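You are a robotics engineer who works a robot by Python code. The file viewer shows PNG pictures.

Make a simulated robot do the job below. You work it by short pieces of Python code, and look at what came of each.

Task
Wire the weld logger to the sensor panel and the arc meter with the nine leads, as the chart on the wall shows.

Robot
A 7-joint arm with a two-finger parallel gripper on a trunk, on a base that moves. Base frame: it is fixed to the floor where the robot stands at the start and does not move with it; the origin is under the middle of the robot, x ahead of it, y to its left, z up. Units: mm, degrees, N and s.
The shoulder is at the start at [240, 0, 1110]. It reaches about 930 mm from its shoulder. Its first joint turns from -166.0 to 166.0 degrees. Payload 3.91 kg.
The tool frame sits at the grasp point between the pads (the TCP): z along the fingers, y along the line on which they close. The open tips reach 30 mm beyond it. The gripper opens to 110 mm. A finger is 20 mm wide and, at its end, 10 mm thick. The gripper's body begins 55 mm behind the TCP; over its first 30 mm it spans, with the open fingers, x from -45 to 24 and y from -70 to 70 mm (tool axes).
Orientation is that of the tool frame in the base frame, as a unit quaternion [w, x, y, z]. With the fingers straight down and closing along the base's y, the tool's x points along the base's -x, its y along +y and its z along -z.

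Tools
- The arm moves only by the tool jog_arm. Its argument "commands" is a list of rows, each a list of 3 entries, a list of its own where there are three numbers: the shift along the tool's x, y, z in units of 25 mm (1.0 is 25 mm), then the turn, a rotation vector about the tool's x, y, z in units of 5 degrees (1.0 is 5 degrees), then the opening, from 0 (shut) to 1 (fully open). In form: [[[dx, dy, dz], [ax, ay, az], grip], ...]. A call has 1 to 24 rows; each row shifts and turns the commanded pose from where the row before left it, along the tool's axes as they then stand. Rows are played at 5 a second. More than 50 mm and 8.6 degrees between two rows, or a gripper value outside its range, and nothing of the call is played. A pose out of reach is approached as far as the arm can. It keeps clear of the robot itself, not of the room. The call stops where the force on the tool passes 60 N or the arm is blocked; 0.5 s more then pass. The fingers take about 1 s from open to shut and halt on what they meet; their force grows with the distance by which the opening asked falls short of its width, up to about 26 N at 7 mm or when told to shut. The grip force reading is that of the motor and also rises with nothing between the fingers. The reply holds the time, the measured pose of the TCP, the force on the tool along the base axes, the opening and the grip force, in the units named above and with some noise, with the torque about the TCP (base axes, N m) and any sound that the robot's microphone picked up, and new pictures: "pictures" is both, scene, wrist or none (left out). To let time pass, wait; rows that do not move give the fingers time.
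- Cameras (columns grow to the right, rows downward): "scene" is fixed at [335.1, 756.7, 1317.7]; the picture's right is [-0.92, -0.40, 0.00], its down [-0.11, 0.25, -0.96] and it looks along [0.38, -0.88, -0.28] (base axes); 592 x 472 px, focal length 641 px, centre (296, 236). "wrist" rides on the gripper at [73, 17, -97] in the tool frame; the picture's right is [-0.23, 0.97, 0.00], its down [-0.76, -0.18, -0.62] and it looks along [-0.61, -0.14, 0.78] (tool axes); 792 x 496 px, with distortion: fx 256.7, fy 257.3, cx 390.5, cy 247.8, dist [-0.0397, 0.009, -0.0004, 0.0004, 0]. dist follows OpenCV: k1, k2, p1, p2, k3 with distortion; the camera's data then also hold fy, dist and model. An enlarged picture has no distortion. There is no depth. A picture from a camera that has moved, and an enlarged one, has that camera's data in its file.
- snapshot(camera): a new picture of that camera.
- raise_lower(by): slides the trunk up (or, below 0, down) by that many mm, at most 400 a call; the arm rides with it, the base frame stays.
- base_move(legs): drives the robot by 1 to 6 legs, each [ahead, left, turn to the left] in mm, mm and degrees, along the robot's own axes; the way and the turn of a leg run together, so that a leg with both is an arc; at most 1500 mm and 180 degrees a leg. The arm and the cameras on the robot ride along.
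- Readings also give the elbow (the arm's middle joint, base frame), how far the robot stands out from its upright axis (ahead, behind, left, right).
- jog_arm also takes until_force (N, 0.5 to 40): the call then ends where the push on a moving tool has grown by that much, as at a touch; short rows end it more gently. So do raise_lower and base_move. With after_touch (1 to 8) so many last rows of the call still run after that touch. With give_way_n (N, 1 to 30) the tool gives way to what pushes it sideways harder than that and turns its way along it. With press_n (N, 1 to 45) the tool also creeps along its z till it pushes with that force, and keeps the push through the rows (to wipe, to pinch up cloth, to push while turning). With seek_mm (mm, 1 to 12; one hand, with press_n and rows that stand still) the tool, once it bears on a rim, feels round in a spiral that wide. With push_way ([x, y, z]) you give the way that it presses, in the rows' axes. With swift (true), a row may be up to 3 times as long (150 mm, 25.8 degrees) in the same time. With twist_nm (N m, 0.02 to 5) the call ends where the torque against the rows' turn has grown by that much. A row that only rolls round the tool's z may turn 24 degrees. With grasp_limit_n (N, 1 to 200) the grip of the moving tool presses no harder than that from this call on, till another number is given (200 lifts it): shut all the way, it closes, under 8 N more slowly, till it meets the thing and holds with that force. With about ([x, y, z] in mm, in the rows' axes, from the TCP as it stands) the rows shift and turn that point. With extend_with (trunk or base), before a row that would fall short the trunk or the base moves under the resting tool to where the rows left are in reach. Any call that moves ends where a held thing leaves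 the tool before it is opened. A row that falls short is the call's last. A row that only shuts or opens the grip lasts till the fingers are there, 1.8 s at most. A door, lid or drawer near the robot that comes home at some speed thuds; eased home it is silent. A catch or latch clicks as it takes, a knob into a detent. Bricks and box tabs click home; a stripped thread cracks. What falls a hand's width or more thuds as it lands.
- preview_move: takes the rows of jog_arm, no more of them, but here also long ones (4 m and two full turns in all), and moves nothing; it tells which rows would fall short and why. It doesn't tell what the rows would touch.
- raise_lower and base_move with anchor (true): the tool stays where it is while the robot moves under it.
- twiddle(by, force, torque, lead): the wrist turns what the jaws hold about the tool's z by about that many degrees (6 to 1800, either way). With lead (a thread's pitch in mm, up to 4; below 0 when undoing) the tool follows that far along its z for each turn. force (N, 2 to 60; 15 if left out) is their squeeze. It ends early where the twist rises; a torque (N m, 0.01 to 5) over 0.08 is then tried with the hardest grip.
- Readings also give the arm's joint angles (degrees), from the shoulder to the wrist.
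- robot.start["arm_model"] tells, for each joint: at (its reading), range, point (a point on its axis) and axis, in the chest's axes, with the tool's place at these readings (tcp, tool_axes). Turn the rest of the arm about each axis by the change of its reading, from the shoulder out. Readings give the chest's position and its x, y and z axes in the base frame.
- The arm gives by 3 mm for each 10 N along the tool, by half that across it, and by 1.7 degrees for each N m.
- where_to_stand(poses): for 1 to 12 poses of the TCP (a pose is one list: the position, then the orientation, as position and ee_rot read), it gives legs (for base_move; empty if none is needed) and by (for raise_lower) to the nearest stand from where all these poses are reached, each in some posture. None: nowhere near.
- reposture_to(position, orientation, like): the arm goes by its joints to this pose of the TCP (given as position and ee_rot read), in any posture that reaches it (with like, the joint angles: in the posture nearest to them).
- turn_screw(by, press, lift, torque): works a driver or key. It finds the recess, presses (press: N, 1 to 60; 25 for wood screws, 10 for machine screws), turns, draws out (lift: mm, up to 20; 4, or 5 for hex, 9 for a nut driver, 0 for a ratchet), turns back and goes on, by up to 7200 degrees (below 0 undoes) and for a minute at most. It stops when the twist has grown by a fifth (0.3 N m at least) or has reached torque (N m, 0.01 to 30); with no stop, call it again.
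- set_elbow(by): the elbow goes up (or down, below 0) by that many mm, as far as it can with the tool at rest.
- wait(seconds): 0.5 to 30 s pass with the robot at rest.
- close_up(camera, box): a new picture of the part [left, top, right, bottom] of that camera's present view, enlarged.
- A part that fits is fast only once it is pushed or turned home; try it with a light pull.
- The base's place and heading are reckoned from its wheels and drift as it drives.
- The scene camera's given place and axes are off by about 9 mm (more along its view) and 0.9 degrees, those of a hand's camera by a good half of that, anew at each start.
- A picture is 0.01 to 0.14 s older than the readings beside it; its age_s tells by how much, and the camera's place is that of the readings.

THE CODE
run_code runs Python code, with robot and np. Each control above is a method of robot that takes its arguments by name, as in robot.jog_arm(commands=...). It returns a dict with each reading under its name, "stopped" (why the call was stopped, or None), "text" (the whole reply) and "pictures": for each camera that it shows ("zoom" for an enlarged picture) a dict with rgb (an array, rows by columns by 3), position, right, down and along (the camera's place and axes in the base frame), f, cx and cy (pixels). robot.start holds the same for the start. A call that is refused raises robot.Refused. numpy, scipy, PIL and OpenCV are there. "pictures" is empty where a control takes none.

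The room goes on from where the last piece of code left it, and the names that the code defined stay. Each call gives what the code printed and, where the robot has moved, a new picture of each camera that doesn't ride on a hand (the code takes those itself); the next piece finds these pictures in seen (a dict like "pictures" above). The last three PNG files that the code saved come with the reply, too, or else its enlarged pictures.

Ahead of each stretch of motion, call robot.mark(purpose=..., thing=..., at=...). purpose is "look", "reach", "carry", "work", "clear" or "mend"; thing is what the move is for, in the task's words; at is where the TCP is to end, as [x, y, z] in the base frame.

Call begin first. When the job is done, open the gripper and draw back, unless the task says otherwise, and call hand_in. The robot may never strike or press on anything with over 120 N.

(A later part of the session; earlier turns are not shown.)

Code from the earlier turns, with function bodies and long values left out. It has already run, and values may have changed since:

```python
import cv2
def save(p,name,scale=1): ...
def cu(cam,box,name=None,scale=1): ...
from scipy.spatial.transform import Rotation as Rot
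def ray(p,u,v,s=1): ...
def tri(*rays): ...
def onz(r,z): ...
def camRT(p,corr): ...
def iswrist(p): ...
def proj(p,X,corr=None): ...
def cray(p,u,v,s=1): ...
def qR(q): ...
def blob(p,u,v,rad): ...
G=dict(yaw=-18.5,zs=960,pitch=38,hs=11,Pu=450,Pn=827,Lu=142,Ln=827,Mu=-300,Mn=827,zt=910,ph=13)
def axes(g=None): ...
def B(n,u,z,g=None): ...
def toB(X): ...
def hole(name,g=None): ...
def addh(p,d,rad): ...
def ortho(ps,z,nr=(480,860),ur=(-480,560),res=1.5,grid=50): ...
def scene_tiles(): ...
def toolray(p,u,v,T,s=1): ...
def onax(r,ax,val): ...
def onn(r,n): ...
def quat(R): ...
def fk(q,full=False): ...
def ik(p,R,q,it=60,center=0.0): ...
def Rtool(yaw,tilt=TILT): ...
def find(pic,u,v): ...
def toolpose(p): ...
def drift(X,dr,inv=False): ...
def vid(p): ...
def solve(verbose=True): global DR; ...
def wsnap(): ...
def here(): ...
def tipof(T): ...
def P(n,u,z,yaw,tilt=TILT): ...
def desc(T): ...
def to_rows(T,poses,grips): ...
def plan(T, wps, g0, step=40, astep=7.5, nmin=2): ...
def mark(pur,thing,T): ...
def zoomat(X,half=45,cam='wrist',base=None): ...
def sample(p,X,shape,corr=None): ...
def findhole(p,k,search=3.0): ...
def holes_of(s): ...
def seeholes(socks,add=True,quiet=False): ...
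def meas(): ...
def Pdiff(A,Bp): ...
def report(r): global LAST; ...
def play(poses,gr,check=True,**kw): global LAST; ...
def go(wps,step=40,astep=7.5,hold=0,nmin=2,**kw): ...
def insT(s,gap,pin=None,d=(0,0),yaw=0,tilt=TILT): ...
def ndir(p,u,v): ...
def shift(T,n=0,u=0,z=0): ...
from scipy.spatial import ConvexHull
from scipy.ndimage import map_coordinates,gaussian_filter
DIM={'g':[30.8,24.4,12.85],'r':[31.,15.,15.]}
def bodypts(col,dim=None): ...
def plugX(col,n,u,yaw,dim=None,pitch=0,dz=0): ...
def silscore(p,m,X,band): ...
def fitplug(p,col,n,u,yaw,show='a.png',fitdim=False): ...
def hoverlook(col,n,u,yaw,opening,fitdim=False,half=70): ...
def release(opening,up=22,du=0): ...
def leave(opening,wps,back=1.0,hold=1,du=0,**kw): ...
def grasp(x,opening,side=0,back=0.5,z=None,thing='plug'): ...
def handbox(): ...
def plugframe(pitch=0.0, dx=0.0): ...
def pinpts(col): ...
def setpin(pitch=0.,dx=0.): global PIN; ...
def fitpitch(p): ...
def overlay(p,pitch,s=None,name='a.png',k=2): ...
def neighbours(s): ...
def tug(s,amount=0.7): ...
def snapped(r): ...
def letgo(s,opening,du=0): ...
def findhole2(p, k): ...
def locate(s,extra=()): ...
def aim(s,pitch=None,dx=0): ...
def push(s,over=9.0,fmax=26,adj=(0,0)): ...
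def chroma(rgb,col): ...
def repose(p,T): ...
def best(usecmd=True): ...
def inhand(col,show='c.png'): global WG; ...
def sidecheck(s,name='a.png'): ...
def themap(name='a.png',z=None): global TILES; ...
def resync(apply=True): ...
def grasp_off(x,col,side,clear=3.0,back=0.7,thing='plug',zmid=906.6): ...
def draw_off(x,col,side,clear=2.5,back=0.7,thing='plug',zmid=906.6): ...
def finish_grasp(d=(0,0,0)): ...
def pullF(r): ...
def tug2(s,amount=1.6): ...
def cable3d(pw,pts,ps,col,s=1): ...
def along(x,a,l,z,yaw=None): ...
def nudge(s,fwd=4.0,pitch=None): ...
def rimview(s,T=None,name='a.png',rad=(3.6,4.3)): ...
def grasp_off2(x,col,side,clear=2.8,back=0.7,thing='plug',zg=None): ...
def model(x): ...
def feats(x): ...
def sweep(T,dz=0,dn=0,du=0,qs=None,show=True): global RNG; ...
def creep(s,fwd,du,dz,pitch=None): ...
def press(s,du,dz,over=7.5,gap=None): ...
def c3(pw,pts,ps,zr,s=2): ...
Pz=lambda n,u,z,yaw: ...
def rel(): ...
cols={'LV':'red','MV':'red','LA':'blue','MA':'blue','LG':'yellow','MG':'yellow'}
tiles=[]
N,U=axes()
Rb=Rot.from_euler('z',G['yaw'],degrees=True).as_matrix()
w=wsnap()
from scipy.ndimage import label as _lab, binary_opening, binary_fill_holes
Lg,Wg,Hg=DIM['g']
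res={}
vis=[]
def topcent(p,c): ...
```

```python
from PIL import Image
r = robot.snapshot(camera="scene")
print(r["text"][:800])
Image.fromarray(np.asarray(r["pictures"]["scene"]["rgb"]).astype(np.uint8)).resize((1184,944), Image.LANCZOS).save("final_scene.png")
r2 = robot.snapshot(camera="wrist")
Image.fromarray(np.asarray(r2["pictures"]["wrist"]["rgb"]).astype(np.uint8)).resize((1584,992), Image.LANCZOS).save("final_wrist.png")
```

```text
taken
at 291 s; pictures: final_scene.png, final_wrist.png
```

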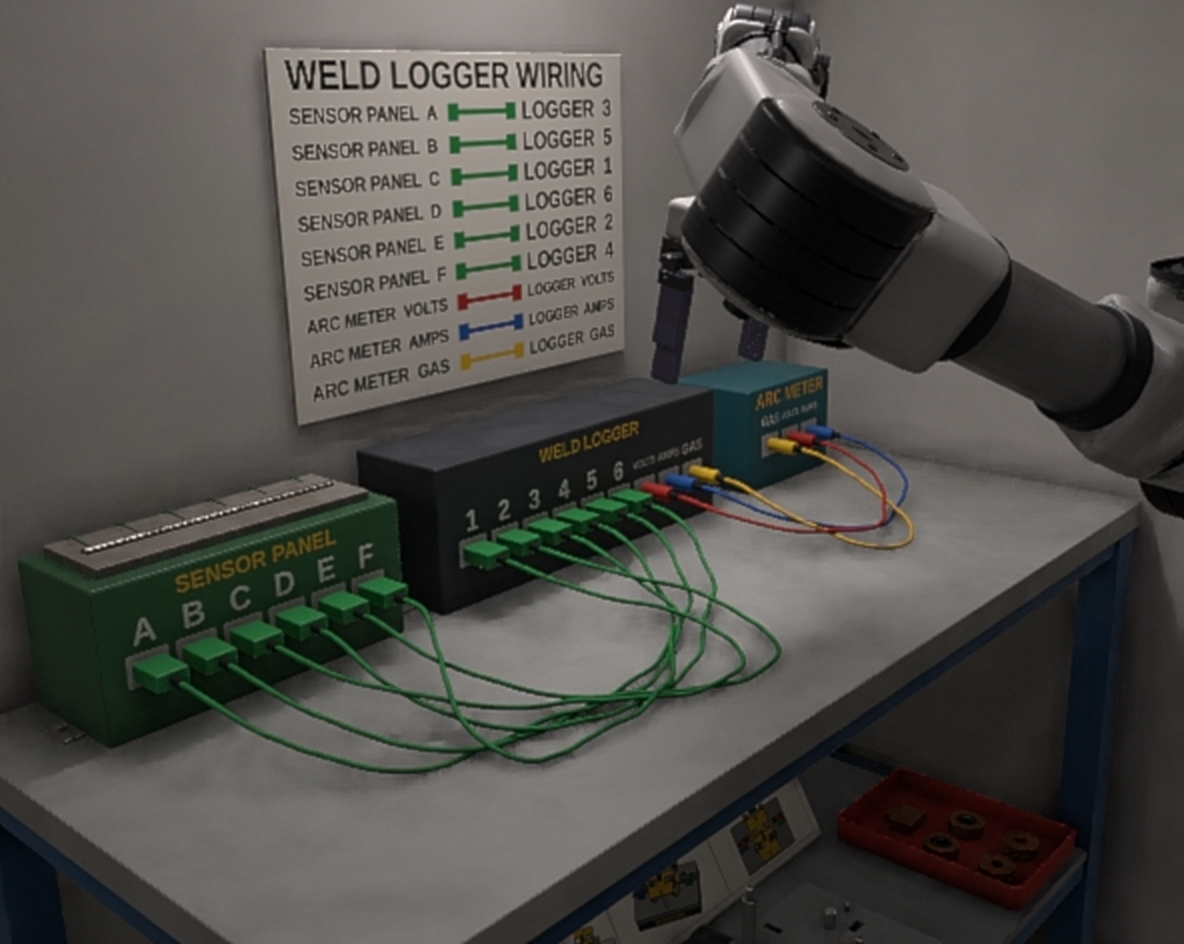

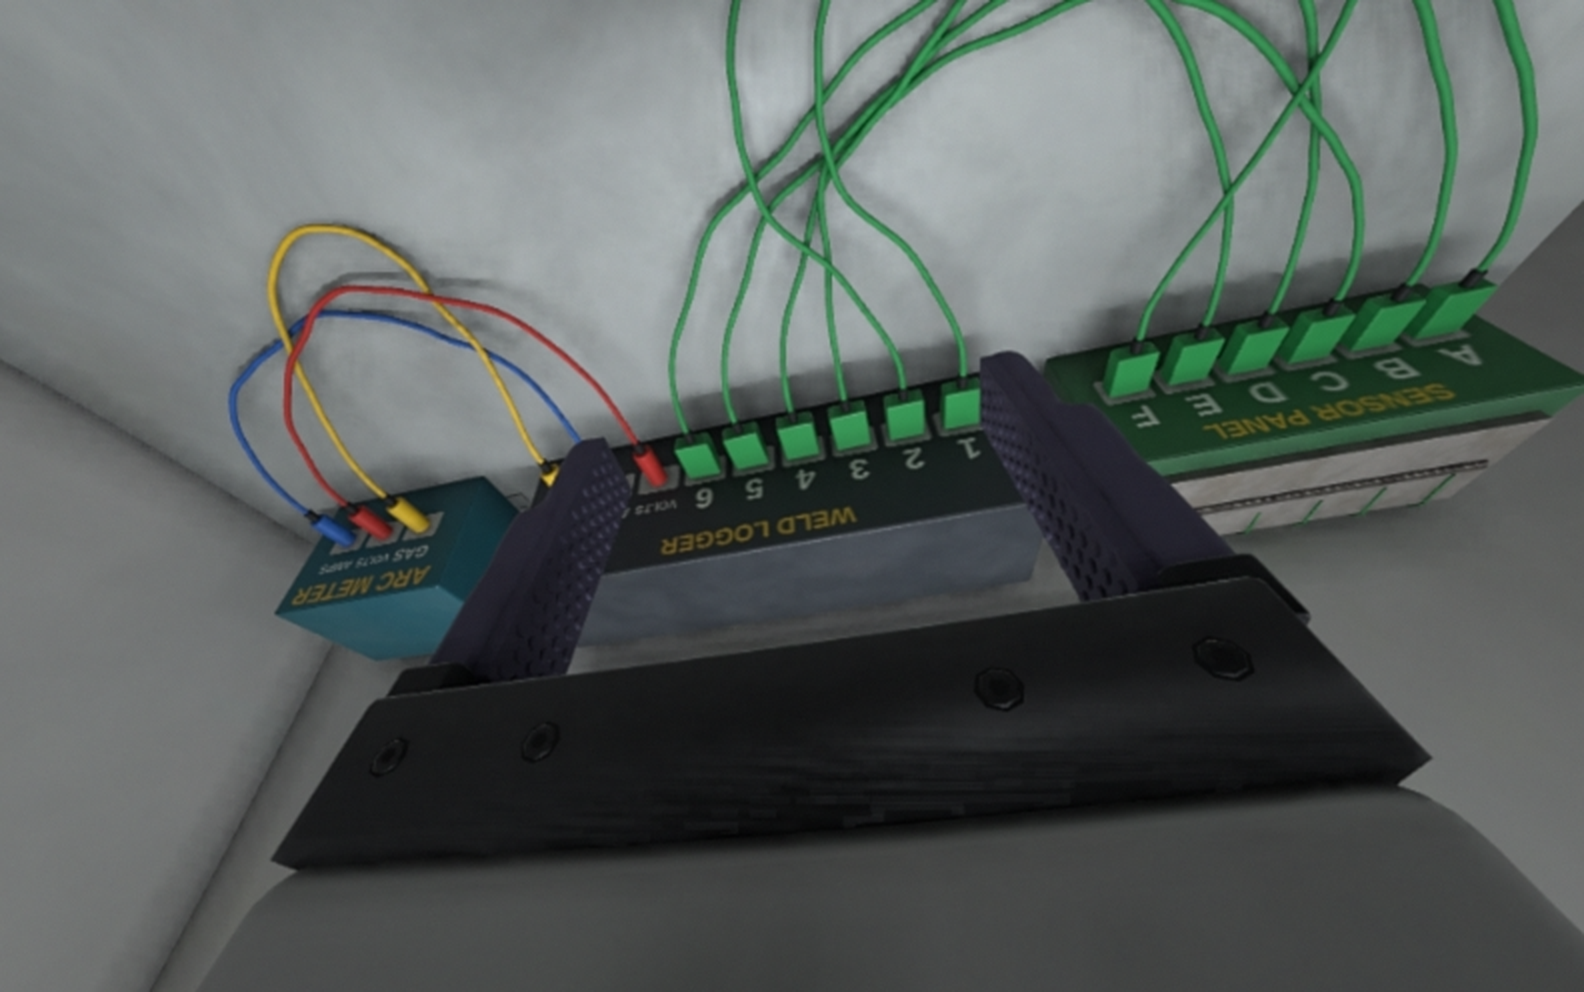

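Request:
hand_in()

```text
Handed in.
```

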